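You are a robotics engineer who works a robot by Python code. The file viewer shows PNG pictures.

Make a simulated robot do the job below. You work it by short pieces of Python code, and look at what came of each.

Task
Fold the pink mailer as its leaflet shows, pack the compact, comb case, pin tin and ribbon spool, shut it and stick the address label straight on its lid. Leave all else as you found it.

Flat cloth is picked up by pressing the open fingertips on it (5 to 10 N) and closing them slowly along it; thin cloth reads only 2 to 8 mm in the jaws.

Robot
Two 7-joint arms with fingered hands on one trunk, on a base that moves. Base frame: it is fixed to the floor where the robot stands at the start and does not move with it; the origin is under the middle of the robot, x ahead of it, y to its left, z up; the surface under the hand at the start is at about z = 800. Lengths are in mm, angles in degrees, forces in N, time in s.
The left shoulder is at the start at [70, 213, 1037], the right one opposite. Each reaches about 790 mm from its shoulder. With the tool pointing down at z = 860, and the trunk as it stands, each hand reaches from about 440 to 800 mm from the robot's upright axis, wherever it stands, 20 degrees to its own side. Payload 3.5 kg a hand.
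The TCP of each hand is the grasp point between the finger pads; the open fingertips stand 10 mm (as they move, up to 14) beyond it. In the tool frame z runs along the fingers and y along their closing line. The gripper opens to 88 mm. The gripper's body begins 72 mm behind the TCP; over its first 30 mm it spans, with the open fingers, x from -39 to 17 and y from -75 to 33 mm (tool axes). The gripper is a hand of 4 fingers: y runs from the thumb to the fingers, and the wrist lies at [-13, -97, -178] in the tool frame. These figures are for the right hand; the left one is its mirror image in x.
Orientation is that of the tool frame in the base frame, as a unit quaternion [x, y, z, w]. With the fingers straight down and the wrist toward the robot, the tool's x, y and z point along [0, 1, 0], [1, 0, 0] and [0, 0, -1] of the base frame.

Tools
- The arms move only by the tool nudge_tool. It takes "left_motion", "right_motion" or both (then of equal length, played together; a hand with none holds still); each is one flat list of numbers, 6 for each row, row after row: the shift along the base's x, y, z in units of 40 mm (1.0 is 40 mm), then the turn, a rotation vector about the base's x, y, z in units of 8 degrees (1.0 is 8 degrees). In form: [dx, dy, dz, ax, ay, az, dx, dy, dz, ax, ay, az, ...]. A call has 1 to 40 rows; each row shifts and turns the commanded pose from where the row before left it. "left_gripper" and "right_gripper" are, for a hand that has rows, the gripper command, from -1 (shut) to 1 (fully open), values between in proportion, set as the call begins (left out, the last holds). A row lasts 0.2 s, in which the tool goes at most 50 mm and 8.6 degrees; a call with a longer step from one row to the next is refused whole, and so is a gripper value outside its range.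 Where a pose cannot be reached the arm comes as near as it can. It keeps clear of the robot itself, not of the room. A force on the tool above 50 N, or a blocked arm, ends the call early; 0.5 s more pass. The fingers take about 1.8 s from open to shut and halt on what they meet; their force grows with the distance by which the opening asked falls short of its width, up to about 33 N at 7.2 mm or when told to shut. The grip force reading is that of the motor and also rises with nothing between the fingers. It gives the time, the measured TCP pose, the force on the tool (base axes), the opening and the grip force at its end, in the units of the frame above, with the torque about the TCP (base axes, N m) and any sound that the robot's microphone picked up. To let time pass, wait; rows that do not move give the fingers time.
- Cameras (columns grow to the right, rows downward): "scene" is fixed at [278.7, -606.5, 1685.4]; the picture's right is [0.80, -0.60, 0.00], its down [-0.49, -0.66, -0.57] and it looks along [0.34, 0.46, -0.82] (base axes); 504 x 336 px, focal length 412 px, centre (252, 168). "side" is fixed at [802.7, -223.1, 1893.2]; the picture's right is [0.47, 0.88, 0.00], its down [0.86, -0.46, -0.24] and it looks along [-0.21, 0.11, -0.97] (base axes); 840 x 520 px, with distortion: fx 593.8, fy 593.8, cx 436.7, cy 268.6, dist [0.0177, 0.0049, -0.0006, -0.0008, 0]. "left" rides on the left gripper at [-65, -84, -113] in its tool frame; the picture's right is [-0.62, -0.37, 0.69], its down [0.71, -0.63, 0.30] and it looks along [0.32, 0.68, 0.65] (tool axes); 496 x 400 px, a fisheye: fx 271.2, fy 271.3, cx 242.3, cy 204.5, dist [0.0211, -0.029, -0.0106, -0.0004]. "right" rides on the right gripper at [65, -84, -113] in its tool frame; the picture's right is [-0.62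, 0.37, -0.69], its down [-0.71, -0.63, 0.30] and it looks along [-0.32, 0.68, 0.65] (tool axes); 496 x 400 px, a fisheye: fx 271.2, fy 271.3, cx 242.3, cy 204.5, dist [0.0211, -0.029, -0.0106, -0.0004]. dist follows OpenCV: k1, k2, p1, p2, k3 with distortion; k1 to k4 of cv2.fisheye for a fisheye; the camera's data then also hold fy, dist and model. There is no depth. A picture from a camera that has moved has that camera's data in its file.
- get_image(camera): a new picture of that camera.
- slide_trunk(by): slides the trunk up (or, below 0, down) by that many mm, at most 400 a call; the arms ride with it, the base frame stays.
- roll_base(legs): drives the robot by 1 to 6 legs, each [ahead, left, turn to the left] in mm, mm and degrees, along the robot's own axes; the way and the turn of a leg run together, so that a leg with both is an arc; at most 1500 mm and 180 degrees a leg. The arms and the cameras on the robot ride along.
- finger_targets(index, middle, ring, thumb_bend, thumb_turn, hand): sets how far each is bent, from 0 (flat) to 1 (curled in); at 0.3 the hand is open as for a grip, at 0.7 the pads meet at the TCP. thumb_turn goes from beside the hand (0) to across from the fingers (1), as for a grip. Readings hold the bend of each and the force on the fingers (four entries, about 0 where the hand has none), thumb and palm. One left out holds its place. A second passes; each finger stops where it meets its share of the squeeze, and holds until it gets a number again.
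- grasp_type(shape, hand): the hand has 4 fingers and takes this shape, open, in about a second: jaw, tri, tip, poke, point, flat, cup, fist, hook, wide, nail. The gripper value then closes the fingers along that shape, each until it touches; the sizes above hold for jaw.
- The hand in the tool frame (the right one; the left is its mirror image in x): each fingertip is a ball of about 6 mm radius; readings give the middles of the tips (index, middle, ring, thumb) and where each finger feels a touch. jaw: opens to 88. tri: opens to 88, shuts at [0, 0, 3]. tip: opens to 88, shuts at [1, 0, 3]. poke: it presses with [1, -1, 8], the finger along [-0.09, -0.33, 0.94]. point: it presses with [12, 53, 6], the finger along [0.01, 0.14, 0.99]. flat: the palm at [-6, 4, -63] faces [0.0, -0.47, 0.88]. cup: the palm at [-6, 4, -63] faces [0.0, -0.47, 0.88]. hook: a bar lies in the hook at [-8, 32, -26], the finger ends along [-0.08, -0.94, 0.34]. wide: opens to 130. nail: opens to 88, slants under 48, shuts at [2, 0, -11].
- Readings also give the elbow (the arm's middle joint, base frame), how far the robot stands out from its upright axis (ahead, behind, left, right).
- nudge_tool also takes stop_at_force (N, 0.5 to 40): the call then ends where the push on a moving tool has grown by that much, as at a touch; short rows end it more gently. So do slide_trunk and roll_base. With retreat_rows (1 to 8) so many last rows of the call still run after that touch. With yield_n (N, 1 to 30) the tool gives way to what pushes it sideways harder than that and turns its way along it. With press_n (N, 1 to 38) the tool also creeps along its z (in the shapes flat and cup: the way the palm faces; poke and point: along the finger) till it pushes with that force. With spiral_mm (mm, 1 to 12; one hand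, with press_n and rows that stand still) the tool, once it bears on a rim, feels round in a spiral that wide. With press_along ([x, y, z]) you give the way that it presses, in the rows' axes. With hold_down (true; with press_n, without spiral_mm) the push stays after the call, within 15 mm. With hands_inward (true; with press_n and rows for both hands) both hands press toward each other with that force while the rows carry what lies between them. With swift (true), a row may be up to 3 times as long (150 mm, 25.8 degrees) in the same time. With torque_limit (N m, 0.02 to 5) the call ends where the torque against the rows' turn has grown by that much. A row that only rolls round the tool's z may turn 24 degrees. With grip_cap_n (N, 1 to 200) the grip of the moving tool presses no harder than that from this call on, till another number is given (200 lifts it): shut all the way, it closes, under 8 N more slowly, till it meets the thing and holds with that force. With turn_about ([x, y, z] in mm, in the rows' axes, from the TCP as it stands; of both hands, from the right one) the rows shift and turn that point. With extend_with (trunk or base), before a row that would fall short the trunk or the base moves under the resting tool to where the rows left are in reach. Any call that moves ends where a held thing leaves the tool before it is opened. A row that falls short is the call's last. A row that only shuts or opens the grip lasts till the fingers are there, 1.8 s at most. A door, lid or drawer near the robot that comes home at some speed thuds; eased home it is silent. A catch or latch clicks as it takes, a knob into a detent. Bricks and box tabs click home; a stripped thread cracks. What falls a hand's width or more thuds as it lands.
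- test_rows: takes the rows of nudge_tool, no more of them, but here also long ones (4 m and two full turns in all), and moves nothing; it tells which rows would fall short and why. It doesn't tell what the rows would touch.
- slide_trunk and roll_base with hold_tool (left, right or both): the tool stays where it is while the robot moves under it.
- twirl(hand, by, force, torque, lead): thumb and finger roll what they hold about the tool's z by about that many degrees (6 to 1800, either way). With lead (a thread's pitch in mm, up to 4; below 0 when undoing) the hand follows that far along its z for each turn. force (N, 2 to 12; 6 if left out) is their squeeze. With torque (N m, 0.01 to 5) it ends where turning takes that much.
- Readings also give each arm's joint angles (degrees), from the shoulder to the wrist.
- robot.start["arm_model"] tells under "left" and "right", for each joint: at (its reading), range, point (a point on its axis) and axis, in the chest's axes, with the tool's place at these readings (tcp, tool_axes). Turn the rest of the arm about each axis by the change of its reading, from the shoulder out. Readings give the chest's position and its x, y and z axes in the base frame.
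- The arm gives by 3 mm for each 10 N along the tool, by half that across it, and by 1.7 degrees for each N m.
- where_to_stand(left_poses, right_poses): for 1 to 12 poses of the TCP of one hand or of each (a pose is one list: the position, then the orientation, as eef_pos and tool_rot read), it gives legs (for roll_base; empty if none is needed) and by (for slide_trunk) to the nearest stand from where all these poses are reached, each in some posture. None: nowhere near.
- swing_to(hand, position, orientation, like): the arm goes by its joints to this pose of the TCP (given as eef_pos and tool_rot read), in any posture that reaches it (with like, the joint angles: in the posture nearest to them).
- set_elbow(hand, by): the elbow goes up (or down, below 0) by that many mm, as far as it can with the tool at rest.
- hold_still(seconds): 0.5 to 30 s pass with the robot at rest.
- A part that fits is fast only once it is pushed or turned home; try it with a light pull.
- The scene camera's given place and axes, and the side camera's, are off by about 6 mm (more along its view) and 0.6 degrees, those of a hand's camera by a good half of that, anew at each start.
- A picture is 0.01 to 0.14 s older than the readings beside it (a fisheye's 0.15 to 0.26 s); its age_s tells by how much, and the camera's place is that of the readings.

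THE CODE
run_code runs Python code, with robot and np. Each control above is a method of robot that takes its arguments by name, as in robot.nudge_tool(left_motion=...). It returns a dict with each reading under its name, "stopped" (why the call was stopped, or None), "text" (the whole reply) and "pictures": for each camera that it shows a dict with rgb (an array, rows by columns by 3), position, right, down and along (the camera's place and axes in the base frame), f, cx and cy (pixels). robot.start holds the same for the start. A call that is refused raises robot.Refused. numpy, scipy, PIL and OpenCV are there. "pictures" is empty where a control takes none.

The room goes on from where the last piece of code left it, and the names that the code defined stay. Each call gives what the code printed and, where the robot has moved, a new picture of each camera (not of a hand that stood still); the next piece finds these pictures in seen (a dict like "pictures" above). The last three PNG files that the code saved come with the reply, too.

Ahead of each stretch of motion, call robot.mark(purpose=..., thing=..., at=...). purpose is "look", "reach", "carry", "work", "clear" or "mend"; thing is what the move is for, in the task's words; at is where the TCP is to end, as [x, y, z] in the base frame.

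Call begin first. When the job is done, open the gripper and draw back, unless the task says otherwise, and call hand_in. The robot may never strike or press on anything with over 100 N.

Request:
begin()

```text
The code runs in /workdir/runs/start0.
clock: 0.0
left_eef_pos: [537.4, 162.3, 1091.3]
left_tool_rot: [0.707, 0.707, -0.001, -0.001]
left_ft_force: [-0.2, 0.2, 0.8]
left_moment: [0.0, 0.01, 0.01]
left_gripper_width: 88.0
left_grip_force: 0.0
left_shape: jaw
left_bend: [0.3, 0.3, 0.3, 0.3, 0.97]
left_finger forces: [0.0, 0.0, 0.1, 0.1, 0.0, 0.1]
left_fingertips: [[-5.0, 48.2, 2.4], [8.7, 50.4, 3.5], [22.4, 49.8, 0.0], [0.4, -50.4, 1.6]]
left_joint angles: [166.0, 10.9, 24.6, 94.3, 31.7, -34.5, -11.1]
left_elbow: [169.9, 255.1, 1312.8]
right_eef_pos: [433.3, -356.2, 1019.3]
right_tool_rot: [0.707, 0.707, 0.0, 0.0]
right_ft_force: [0.1, -0.1, 0.1]
right_moment: [0.0, 0.01, 0.01]
right_gripper_width: 87.5
right_grip_force: 0.1
right_shape: jaw
right_bend: [0.3, 0.3, 0.3, 0.3, 0.97]
right_finger forces: [0.0, 0.1, 0.1, 0.0, 0.0, 0.0]
right_fingertips: [[4.2, 49.0, 2.0], [-9.1, 50.5, 2.6], [-23.3, 49.9, -0.2], [0.0, -50.0, 0.7]]
right_joint angles: [161.2, -12.0, -57.6, 117.3, -53.8, -19.2, -11.8]
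right_elbow: [178.6, -175.3, 1305.6]
trunk travel left (down, up): [-600.0, 240.0]
robot x, y, heading: [2.1, -0.8, 0.1]
stands out: [602.0, 265.0, 322.0, 412.0]
chest position: [2.0, 0.3, 1036.4]
chest axes: [[1.0, 0.0, -0.0025], [0.0, 1.0, 0.0003], [0.0025, -0.0003, 1.0]]
at 0 s; pictures: scene, right, left, side
```

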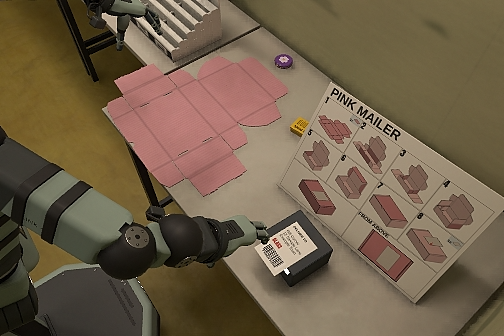

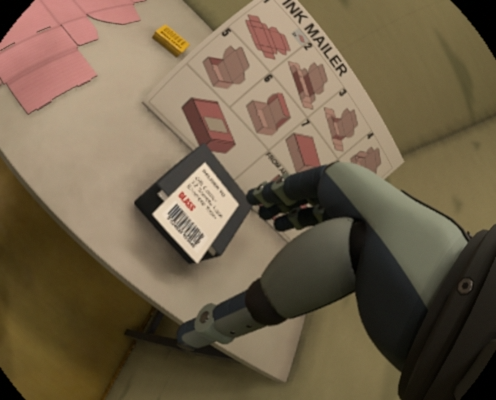

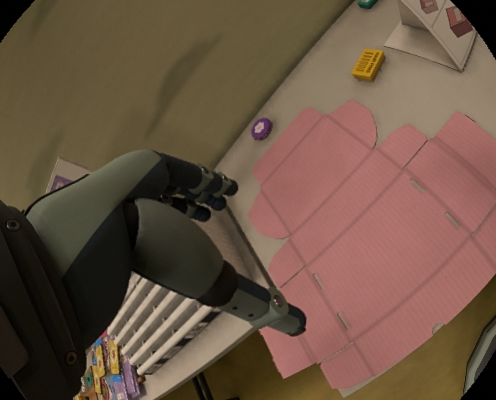

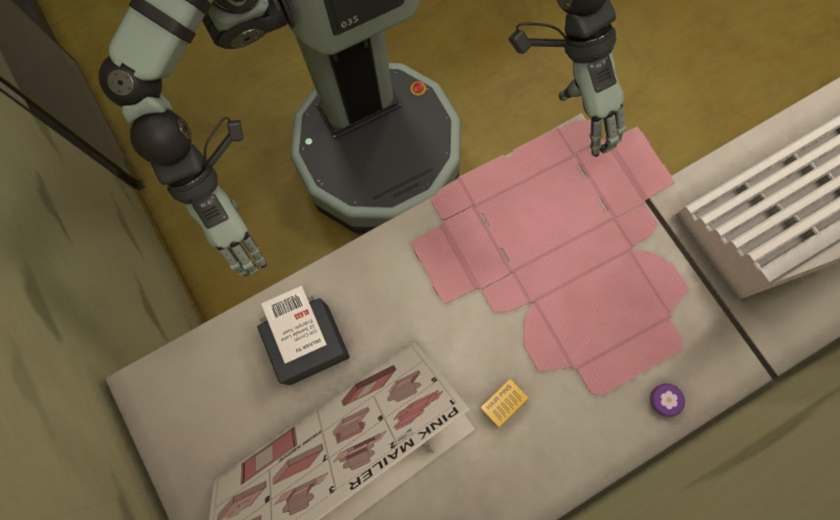

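```python
import numpy as np, cv2
from PIL import Image
print(robot.start.keys())
P=robot.start['pictures']
for k,v in P.items():
    print(k,{a:(b if a!='rgb' else b.shape) for a,b in v.items()})
def up(rgb,box=None,s=3,name='a.png'):
    im=Image.fromarray(np.asarray(rgb).astype(np.uint8))
    if box: im=im.crop(box)
    im=im.resize((int(im.width*s),int(im.height*s)),Image.LANCZOS); im.save(name); return im
up(P['scene']['rgb'],(270,70,504,310),5,'a.png')
up(P['right']['rgb'],(130,0,420,250),4,'b.png')
up(P['side']['rgb'],None,2,'c.png')
print(robot.start['arm_model'])
```

```text
dict_keys(['stopped', 'text', 'clock', 'left_eef_pos', 'left_tool_rot', 'left_ft_force', 'left_moment', 'left_gripper_width', 'left_grip_force', 'left_shape', 'left_bend', 'left_finger forces', 'left_fingertips', 'left_joint angles', 'left_elbow', 'right_eef_pos', 'right_tool_rot', 'right_ft_force', 'right_moment', 'right_gripper_width', 'right_grip_force', 'right_shape', 'right_bend', 'right_finger forces', 'right_fingertips', 'right_joint angles', 'right_elbow', 'trunk travel left (down, up)', 'robot x, y, heading', 'stands out', 'chest position', 'chest axes', 'pictures', 'arm_model'])
scene {'position': array([ 278.7, -606.5, 1685.4]), 'right': array([ 0.7999, -0.6001,  0.    ]), 'down': array([-0.4918, -0.6554, -0.5732]), 'along': array([ 0.344 ,  0.4585, -0.8194]), 'f': 411.8, 'cx': 252.0, 'cy': 168.0, 'age_s': 0.079, 'rgb': (336, 504, 3)}
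right {'position': array([ 348.4, -292.3, 1131.1]), 'right': array([ 0.3696, -0.6211,  0.6911]), 'down': array([-0.6296, -0.7144, -0.3052]), 'along': array([ 0.6834, -0.3224, -0.6551]), 'f': 271.2, 'cx': 242.3, 'cy': 204.5, 'fy': 271.3, 'dist': array([ 0.0211, -0.029 , -0.0106, -0.0004]), 'model': 'fisheye', 'age_s': 0.247, 'rgb': (400, 496, 3)}
left {'position': array([ 452. ,   96.8, 1204.5]), 'right': array([-0.3685, -0.6201, -0.6926]), 'down': array([-0.6312,  0.7138, -0.3033]), 'along': array([ 0.6825,  0.3254, -0.6545]), 'f': 271.2, 'cx': 242.3, 'cy': 204.5, 'fy': 271.3, 'dist': array([ 0.0211, -0.029 , -0.0106, -0.0004]), 'model': 'fisheye', 'age_s': 0.188, 'rgb': (400, 496, 3)}
side {'position': array([ 802.7, -223.1, 1893.2]), 'right': array([0.4712, 0.882 , 0.    ]), 'down': array([ 0.8564, -0.4575, -0.2392]), 'along': array([-0.211 ,  0.1127, -0.971 ]), 'f': 593.8, 'cx': 436.7, 'cy': 268.6, 'fy': 593.8, 'dist': array([ 0.0177,  0.0049, -0.0006, -0.0008,  0.    ]), 'model': 'radial', 'age_s': 0.117, 'rgb': (520, 840, 3)}
{'left': {'at': [166.03, 10.92, 24.64, 94.28, 31.65, -34.51, -11.07], 'range': [[-66.0, 170.0], [-23.0, 147.0], [-147.0, 147.0], [2.0, 144.0], [-84.0, 84.0], [-115.0, 115.0], [-172.0, 172.0]], 'point': [[67.4, 145.7, 0.3], [67.4, 213.2, 0.3], [88.2, 230.0, 84.7], [162.7, 257.3, 277.5], [366.8, 168.3, 258.0], [434.8, 176.1, 234.8], [468.1, 176.1, 191.0]], 'axis': [[0.0, -1.0, 0.0003], [-0.971, 0.0001, 0.239], [-0.2346, -0.1897, -0.9534], [0.3637, 0.8924, -0.2671], [0.3013, 0.1586, 0.9403], [0.1529, -0.9813, 0.1166], [-0.605, 0.0003, 0.7963]], 'slides': [False, False, False, False, False, False, False], 'tcp': [532.4, 163.5, 57.4], 'tool_axes': [[0.0, 1.0, -0.0004], [1.0, 0.0, 0.0039], [0.0039, -0.0004, -1.0]]}, 'right': {'at': [161.18, -12.01, -57.56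, 117.25, -53.75, -19.21, -11.81], 'range': [[-66.0, 170.0], [-23.0, 147.0], [-147.0, 147.0], [2.0, 144.0], [-84.0, 84.0], [-115.0, 115.0], [-172.0, 172.0]], 'point': [[67.4, -145.1, 0.4], [67.4, -212.6, 0.4], [95.2, -194.2, 82.4], [176.2, -175.0, 273.6], [271.1, -364.3, 202.4], [331.0, -369.2, 162.1], [364.3, -369.2, 118.3]], 'axis': [[0.0, -1.0, 0.0003], [0.9474, -0.0001, -0.3202], [0.3132, 0.2084, 0.9265], [0.7637, 0.5246, -0.3761], [-0.5369, 0.1927, -0.8214], [-0.1625, -0.979, -0.1234], [0.6051, 0.0, -0.7962]], 'slides': [False, False, False, False, False, False, False], 'tcp': [428.6, -356.6, -15.3], 'tool_axes': [[-0.0005, 1.0, -0.0004], [1.0, 0.0005, 0.0041], [0.0041, -0.0004, -1.0]]}}
at 0 s; pictures: a.png, b.png, c.png
```

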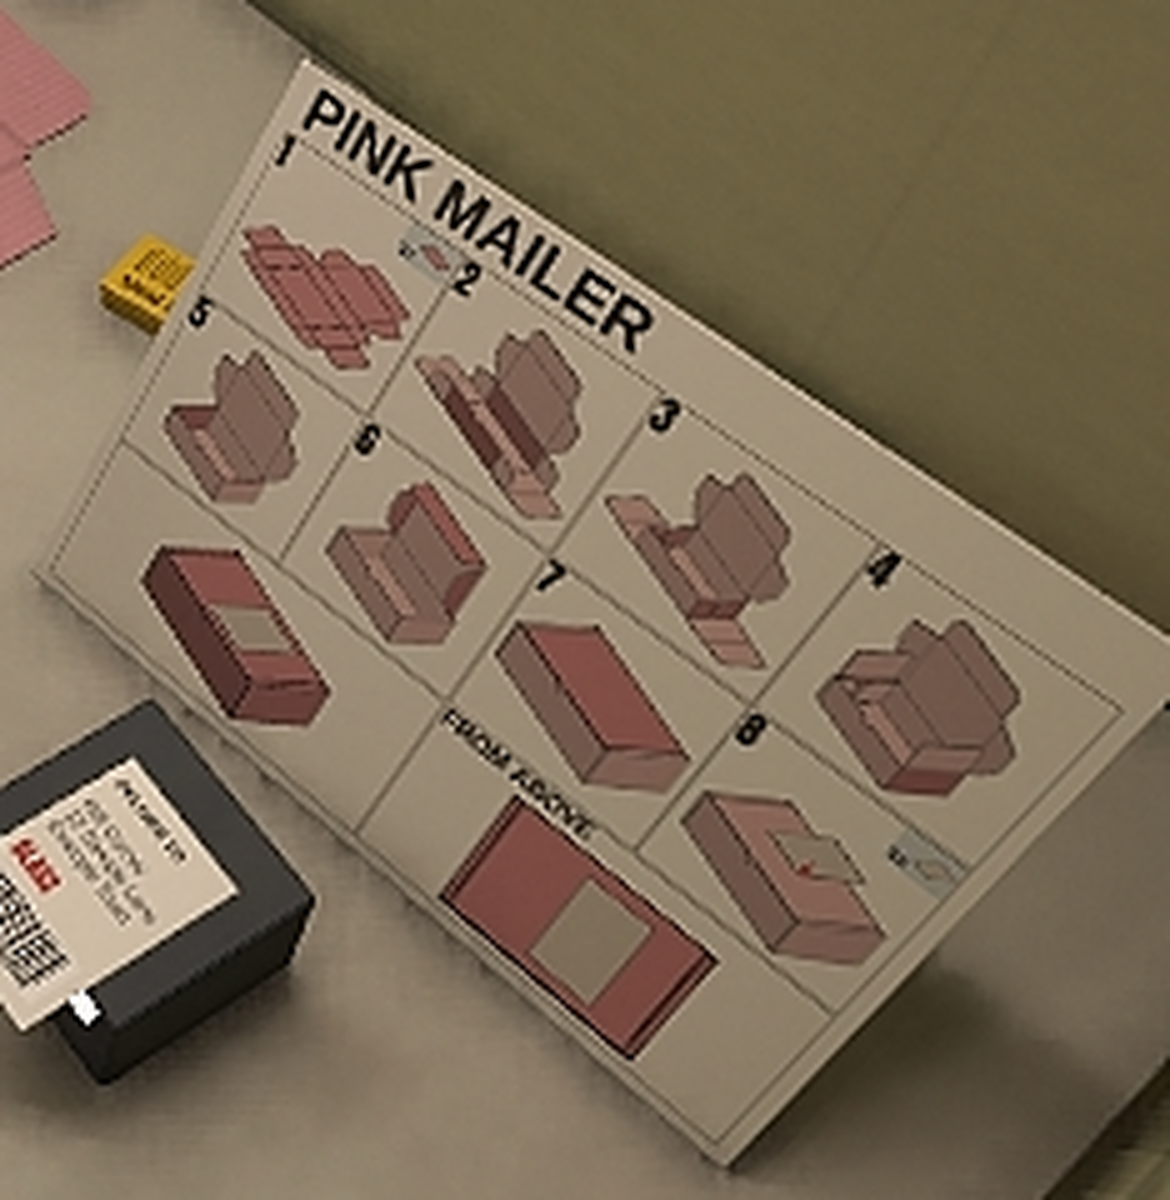

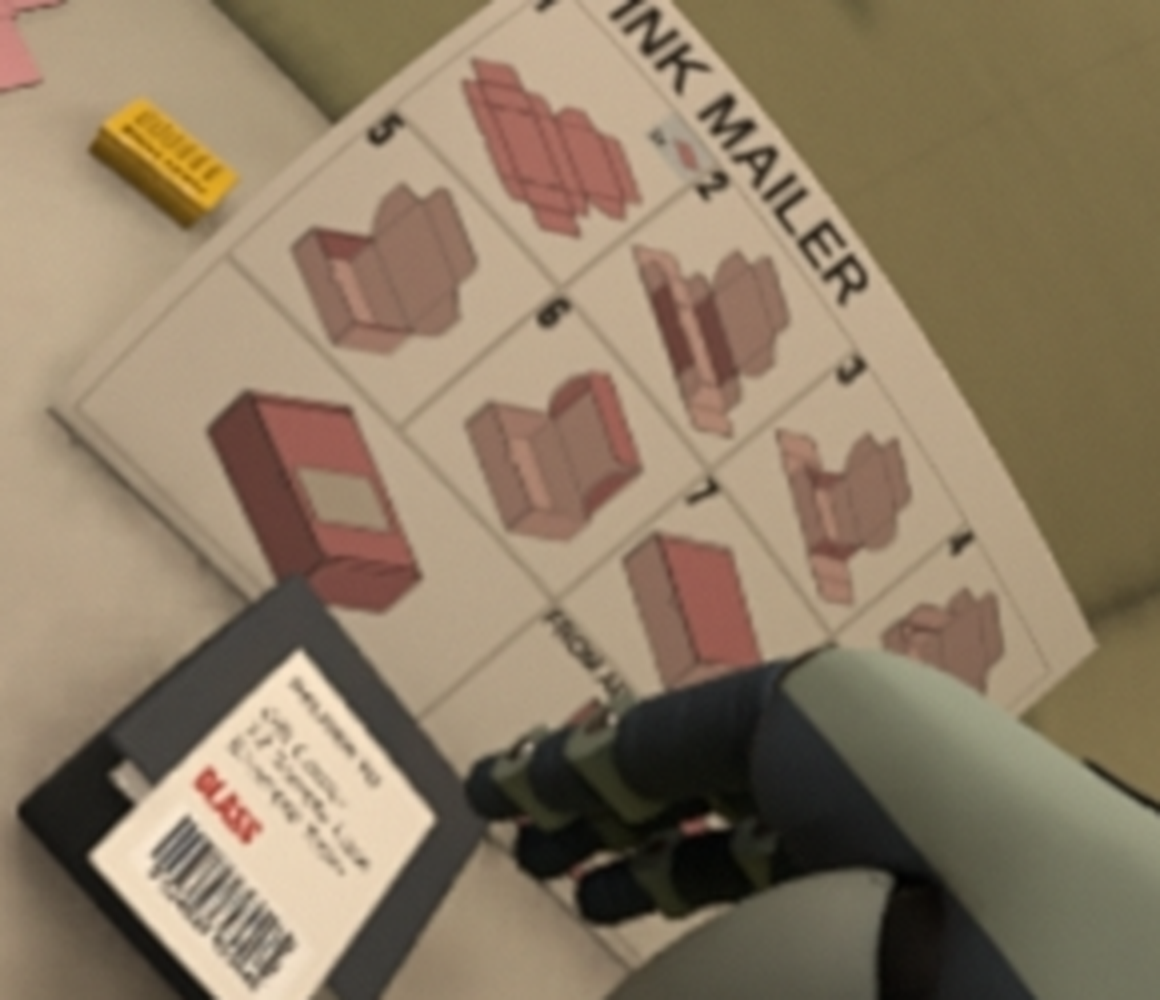

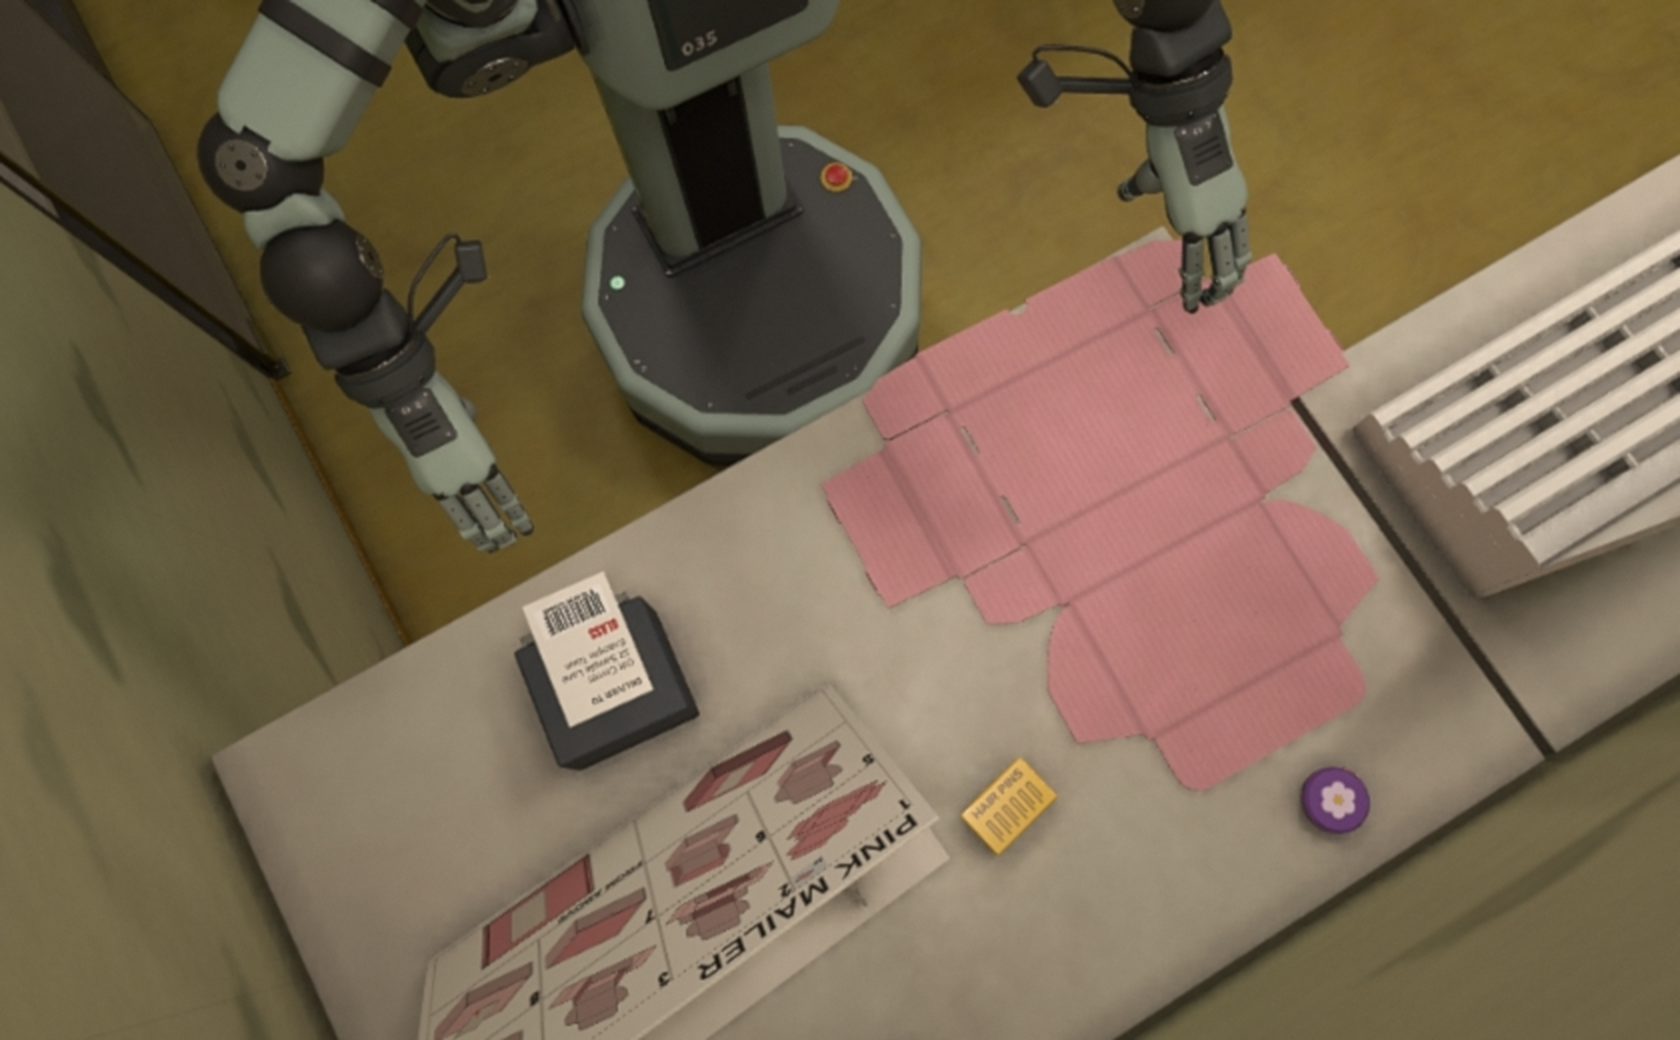

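```python
from scipy.spatial.transform import Rotation as Rot
def grab(cam,n=8):
    ims=[];c=None
    for i in range(n):
        r=robot.get_image(camera=cam); c=r['pictures'][cam]; ims.append(c['rgb'].astype(np.float32))
    c=dict(c); c['rgb']=np.clip(np.mean(ims,0),0,255).astype(np.uint8); return c
def proj(c,X):
    X=np.asarray(X,float); sh=X.shape[:-1]; X=X.reshape(-1,3)-c['position']
    x=X@c['right'];y=X@c['down'];z=X@c['along']
    fy=c.get('fy',c['f']); m=c.get('model')
    if m=='fisheye':
        r=np.hypot(x,y); th=np.arctan2(r,z); k=c['dist']
        td=th*(1+k[0]*th**2+k[1]*th**4+k[2]*th**6+k[3]*th**8)
        td=np.where(th>1.35,5,td)
        a=td*x/np.maximum(r,1e-9); b=td*y/np.maximum(r,1e-9)
    else:
        a=x/z;b=y/z
        if m=='radial':
            k=c['dist'];r2=a*a+b*b;g=1+k[0]*r2+k[1]*r2**2+k[4]*r2**3
            a,b=a*g+2*k[2]*a*b+k[3]*(r2+2*a*a), b*g+k[2]*(r2+2*b*b)+2*k[3]*a*b
    return np.stack([c['f']*a+c['cx'],fy*b+c['cy']],-1).reshape(sh+(2,))
def ray(c,uv):
    uv=np.asarray(uv,float); fy=c.get('fy',c['f']); m=c.get('model')
    a=(uv[...,0]-c['cx'])/c['f'];b=(uv[...,1]-c['cy'])/fy
    if m=='fisheye':
        k=c['dist'];td=np.hypot(a,b);th=td.copy()
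        for i in range(30): th=td/(1+k[0]*th**2+k[1]*th**4+k[2]*th**6+k[3]*th**8)
        s=np.sin(th)/np.maximum(td,1e-9); d=np.stack([a*s,b*s,np.cos(th)],-1)
    else:
        if m=='radial':
            k=c['dist'];a0,b0=a,b
            for i in range(20):
                r2=a*a+b*b;g=1+k[0]*r2+k[1]*r2**2+k[4]*r2**3
                a,b=(a0-2*k[2]*a*b-k[3]*(r2+2*a*a))/g,(b0-k[2]*(r2+2*b*b)-2*k[3]*a*b)/g
        d=np.stack([a,b,np.ones_like(a)],-1); d/=np.linalg.norm(d,axis=-1,keepdims=True)
    return d@np.stack([c['right'],c['down'],c['along']])
def onz(c,uv,z):
    d=ray(c,uv); t=(z-c['position'][2])/d[...,2]; return c['position']+d*t[...,None]
def tri(obs):
    A=np.zeros((3,3));b=np.zeros(3)
    for c,uv in obs:
        d=ray(c,uv);M=np.eye(3)-np.outer(d,d);A+=M;b+=M@c['position']
    X=np.linalg.solve(A,b); return X,[np.round(proj(c,X)-uv,1) for c,uv in obs]
def ortho(c,x0,x1,y0,y1,z,s=2,grid=50,name=None):
    # up = +x, left = +y
    xs=np.arange(x1,x0,-1/s);ys=np.arange(y1,y0,-1/s)
    X=np.stack(np.broadcast_arrays(xs[:,None],ys[None,:],z),-1)
    uv=proj(c,X).astype(np.float32)
    im=cv2.remap(np.ascontiguousarray(c['rgb']),uv[...,0],uv[...,1],cv2.INTER_CUBIC)
    if grid:
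        ov=im.copy()
        for x in np.arange(np.ceil(x0/grid)*grid,x1,grid):
            r=int(round((x1-x)*s));cv2.line(ov,(0,r),(im.shape[1],r),(0,255,255),1)
        for y in np.arange(np.ceil(y0/grid)*grid,y1,grid):
            q=int(round((y1-y)*s));cv2.line(ov,(q,0),(q,im.shape[0]),(0,255,255),1)
        im=cv2.addWeighted(im,.75,ov,.25,0)
        for x in np.arange(np.ceil(x0/grid)*grid,x1,grid):
            cv2.putText(im,str(int(x)),(2,int((x1-x)*s)-2),0,.45,(255,255,0),1)
        for y in np.arange(np.ceil(y0/grid)*grid,y1,grid):
            cv2.putText(im,str(int(y)),(int((y1-y)*s)+2,12),0,.45,(255,255,0),1)
    if name: Image.fromarray(im).save(name)
    return im
C0={k:grab(k,10) for k in ['scene','side','left','right']}
ortho(C0['side'],300,950,-750,450,800,1.4,name='a.png')
ortho(C0['left'],300,1050,-450,500,800,1.4,name='b.png')
ortho(C0['scene'],300,950,-750,450,800,1.4,name='c.png')
print(robot.get_image(camera='scene')['clock'])
```

```text
Traceback (most recent call last):
  File "code2", line 68, in <module>
    print(robot.get_image(camera='scene')['clock'])
          ~~~~~~~~~~~~~~~~~~~~~~~~~~~~~~~^^^^^^^^^
KeyError: 'clock'
at 0 s; pictures: a.png, b.png, c.png
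```

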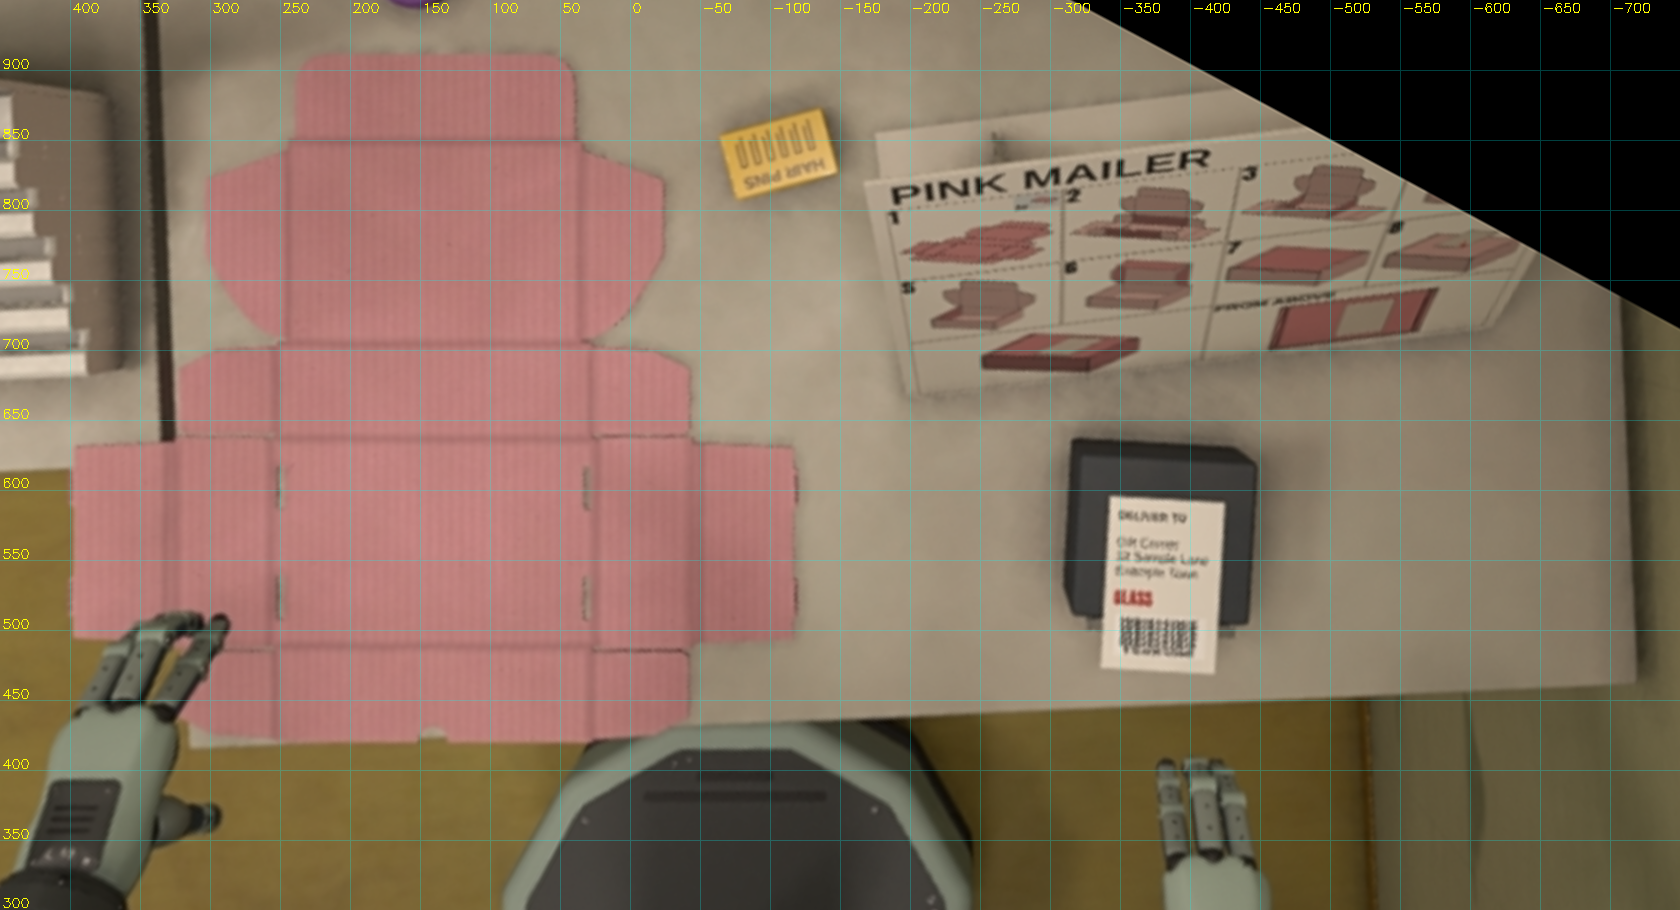

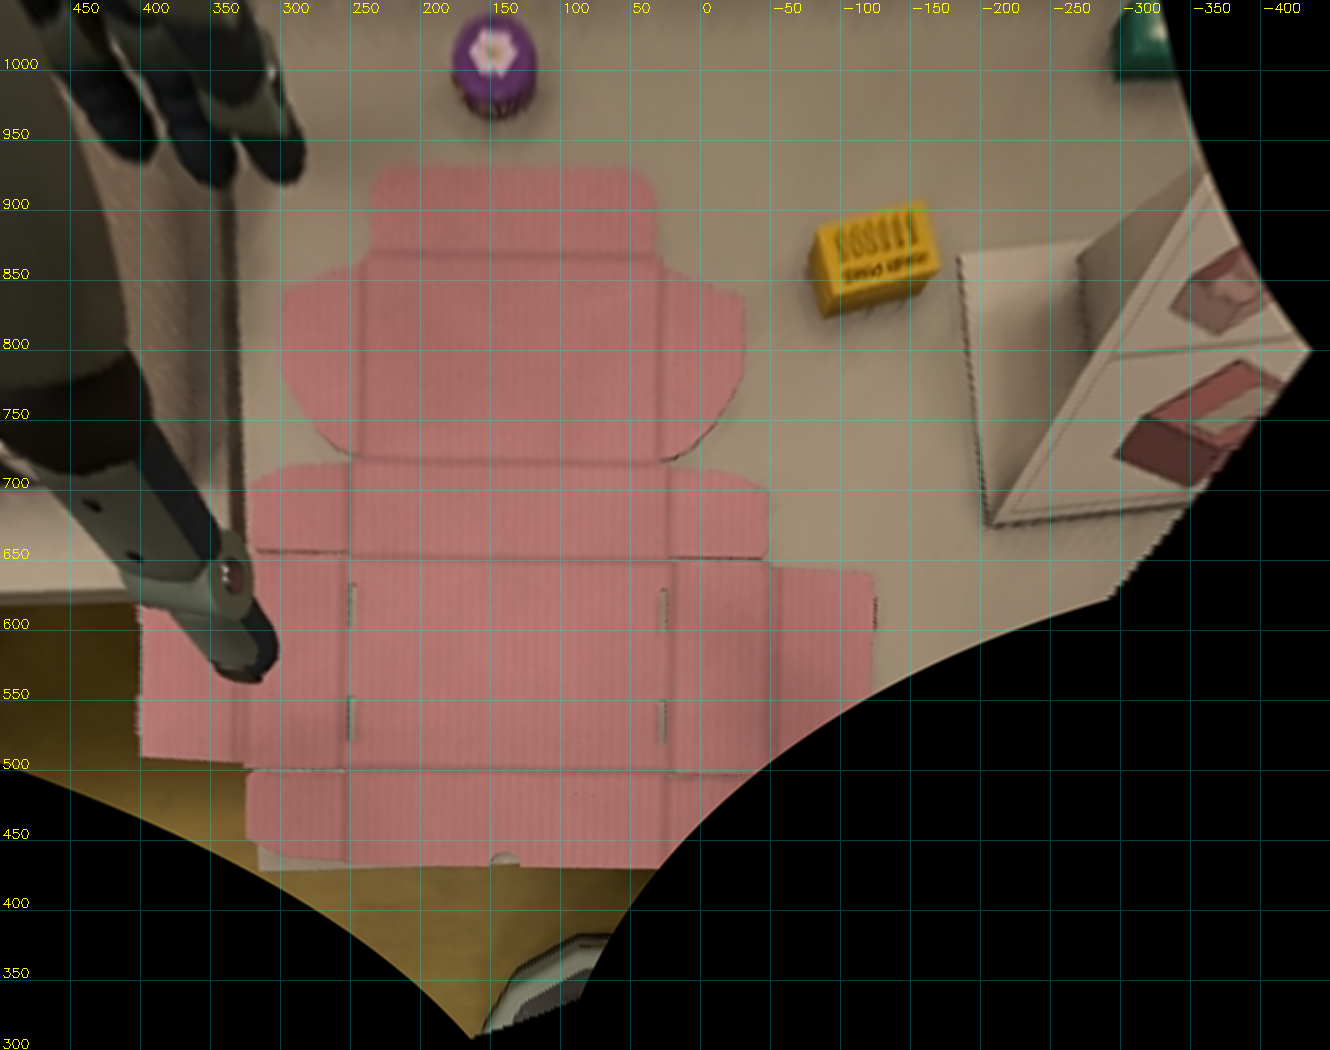

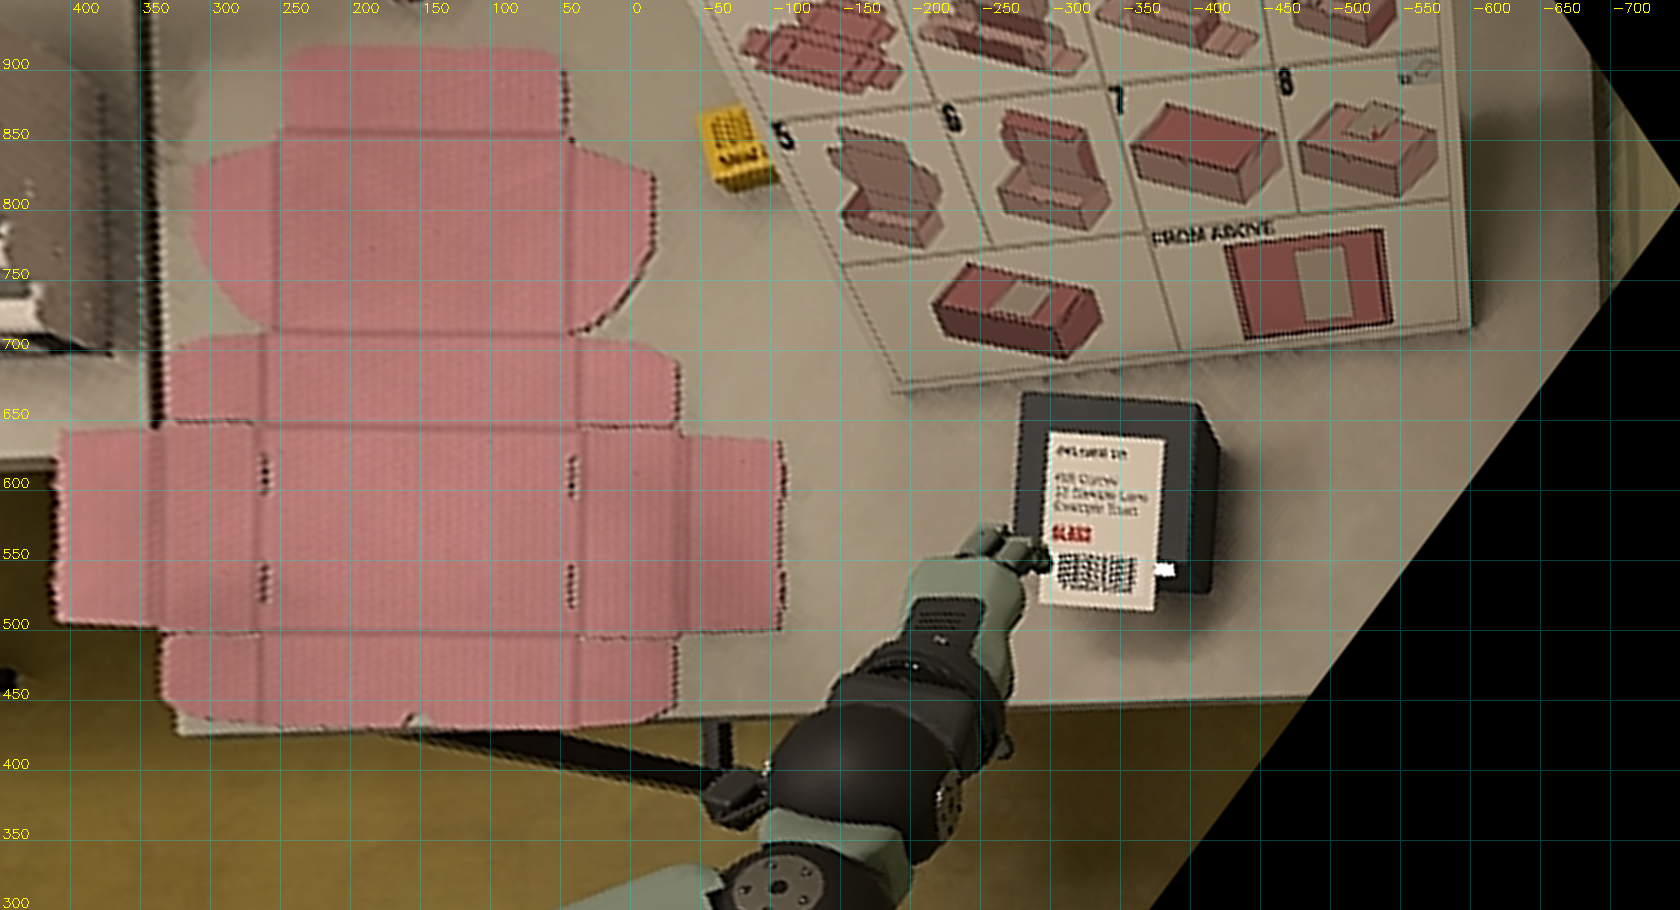

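```python
C0={k:grab(k,24) for k in ['scene','side','left','right']}
sc=C0['scene']
BL=onz(sc,[277,185],802);BR=onz(sc,[415,303.3],802);print(BL,BR)
TL,e=tri([(sc,[331,81.8]),(C0['side'],[468,411.5])]);print(TL,e)
def rect(c,O,U,V,w,h,s,name):
    us=np.arange(0,w,1/s);vs=np.arange(h,0,-1/s)
    X=O+us[None,:,None]*U+vs[:,None,None]*V
    uv=proj(c,X).astype(np.float32)
    im=cv2.remap(np.ascontiguousarray(c['rgb']),uv[...,0],uv[...,1],cv2.INTER_LANCZOS4)
    Image.fromarray(im).save(name);return im
U=(BR-BL)/np.linalg.norm(BR-BL);V=(TL-BL);print(np.linalg.norm(BR-BL),np.linalg.norm(V),V@U);V/=np.linalg.norm(V)
rect(sc,BL-10*U-10*V,U,V,440,320,4,'a.png')
rect(C0['right'],BL-20*U-20*V,U,V,440,340,4,'b.png')
rect(C0['side'],BL-20*U-20*V,U,V,450,340,4,'c.png')
```

```text
[ 668.76964804 -192.58816945  802.        ] [ 716.16572105 -601.56471956  802.        ]
[ 816.61321734 -180.48343978 1061.11053332] [array([1.6, 0.4]), array([ 1.1, -2.4])]
411.713743122758 298.56743616768534 4.995349460434301
at 0 s; pictures: a.png, b.png, c.png
```

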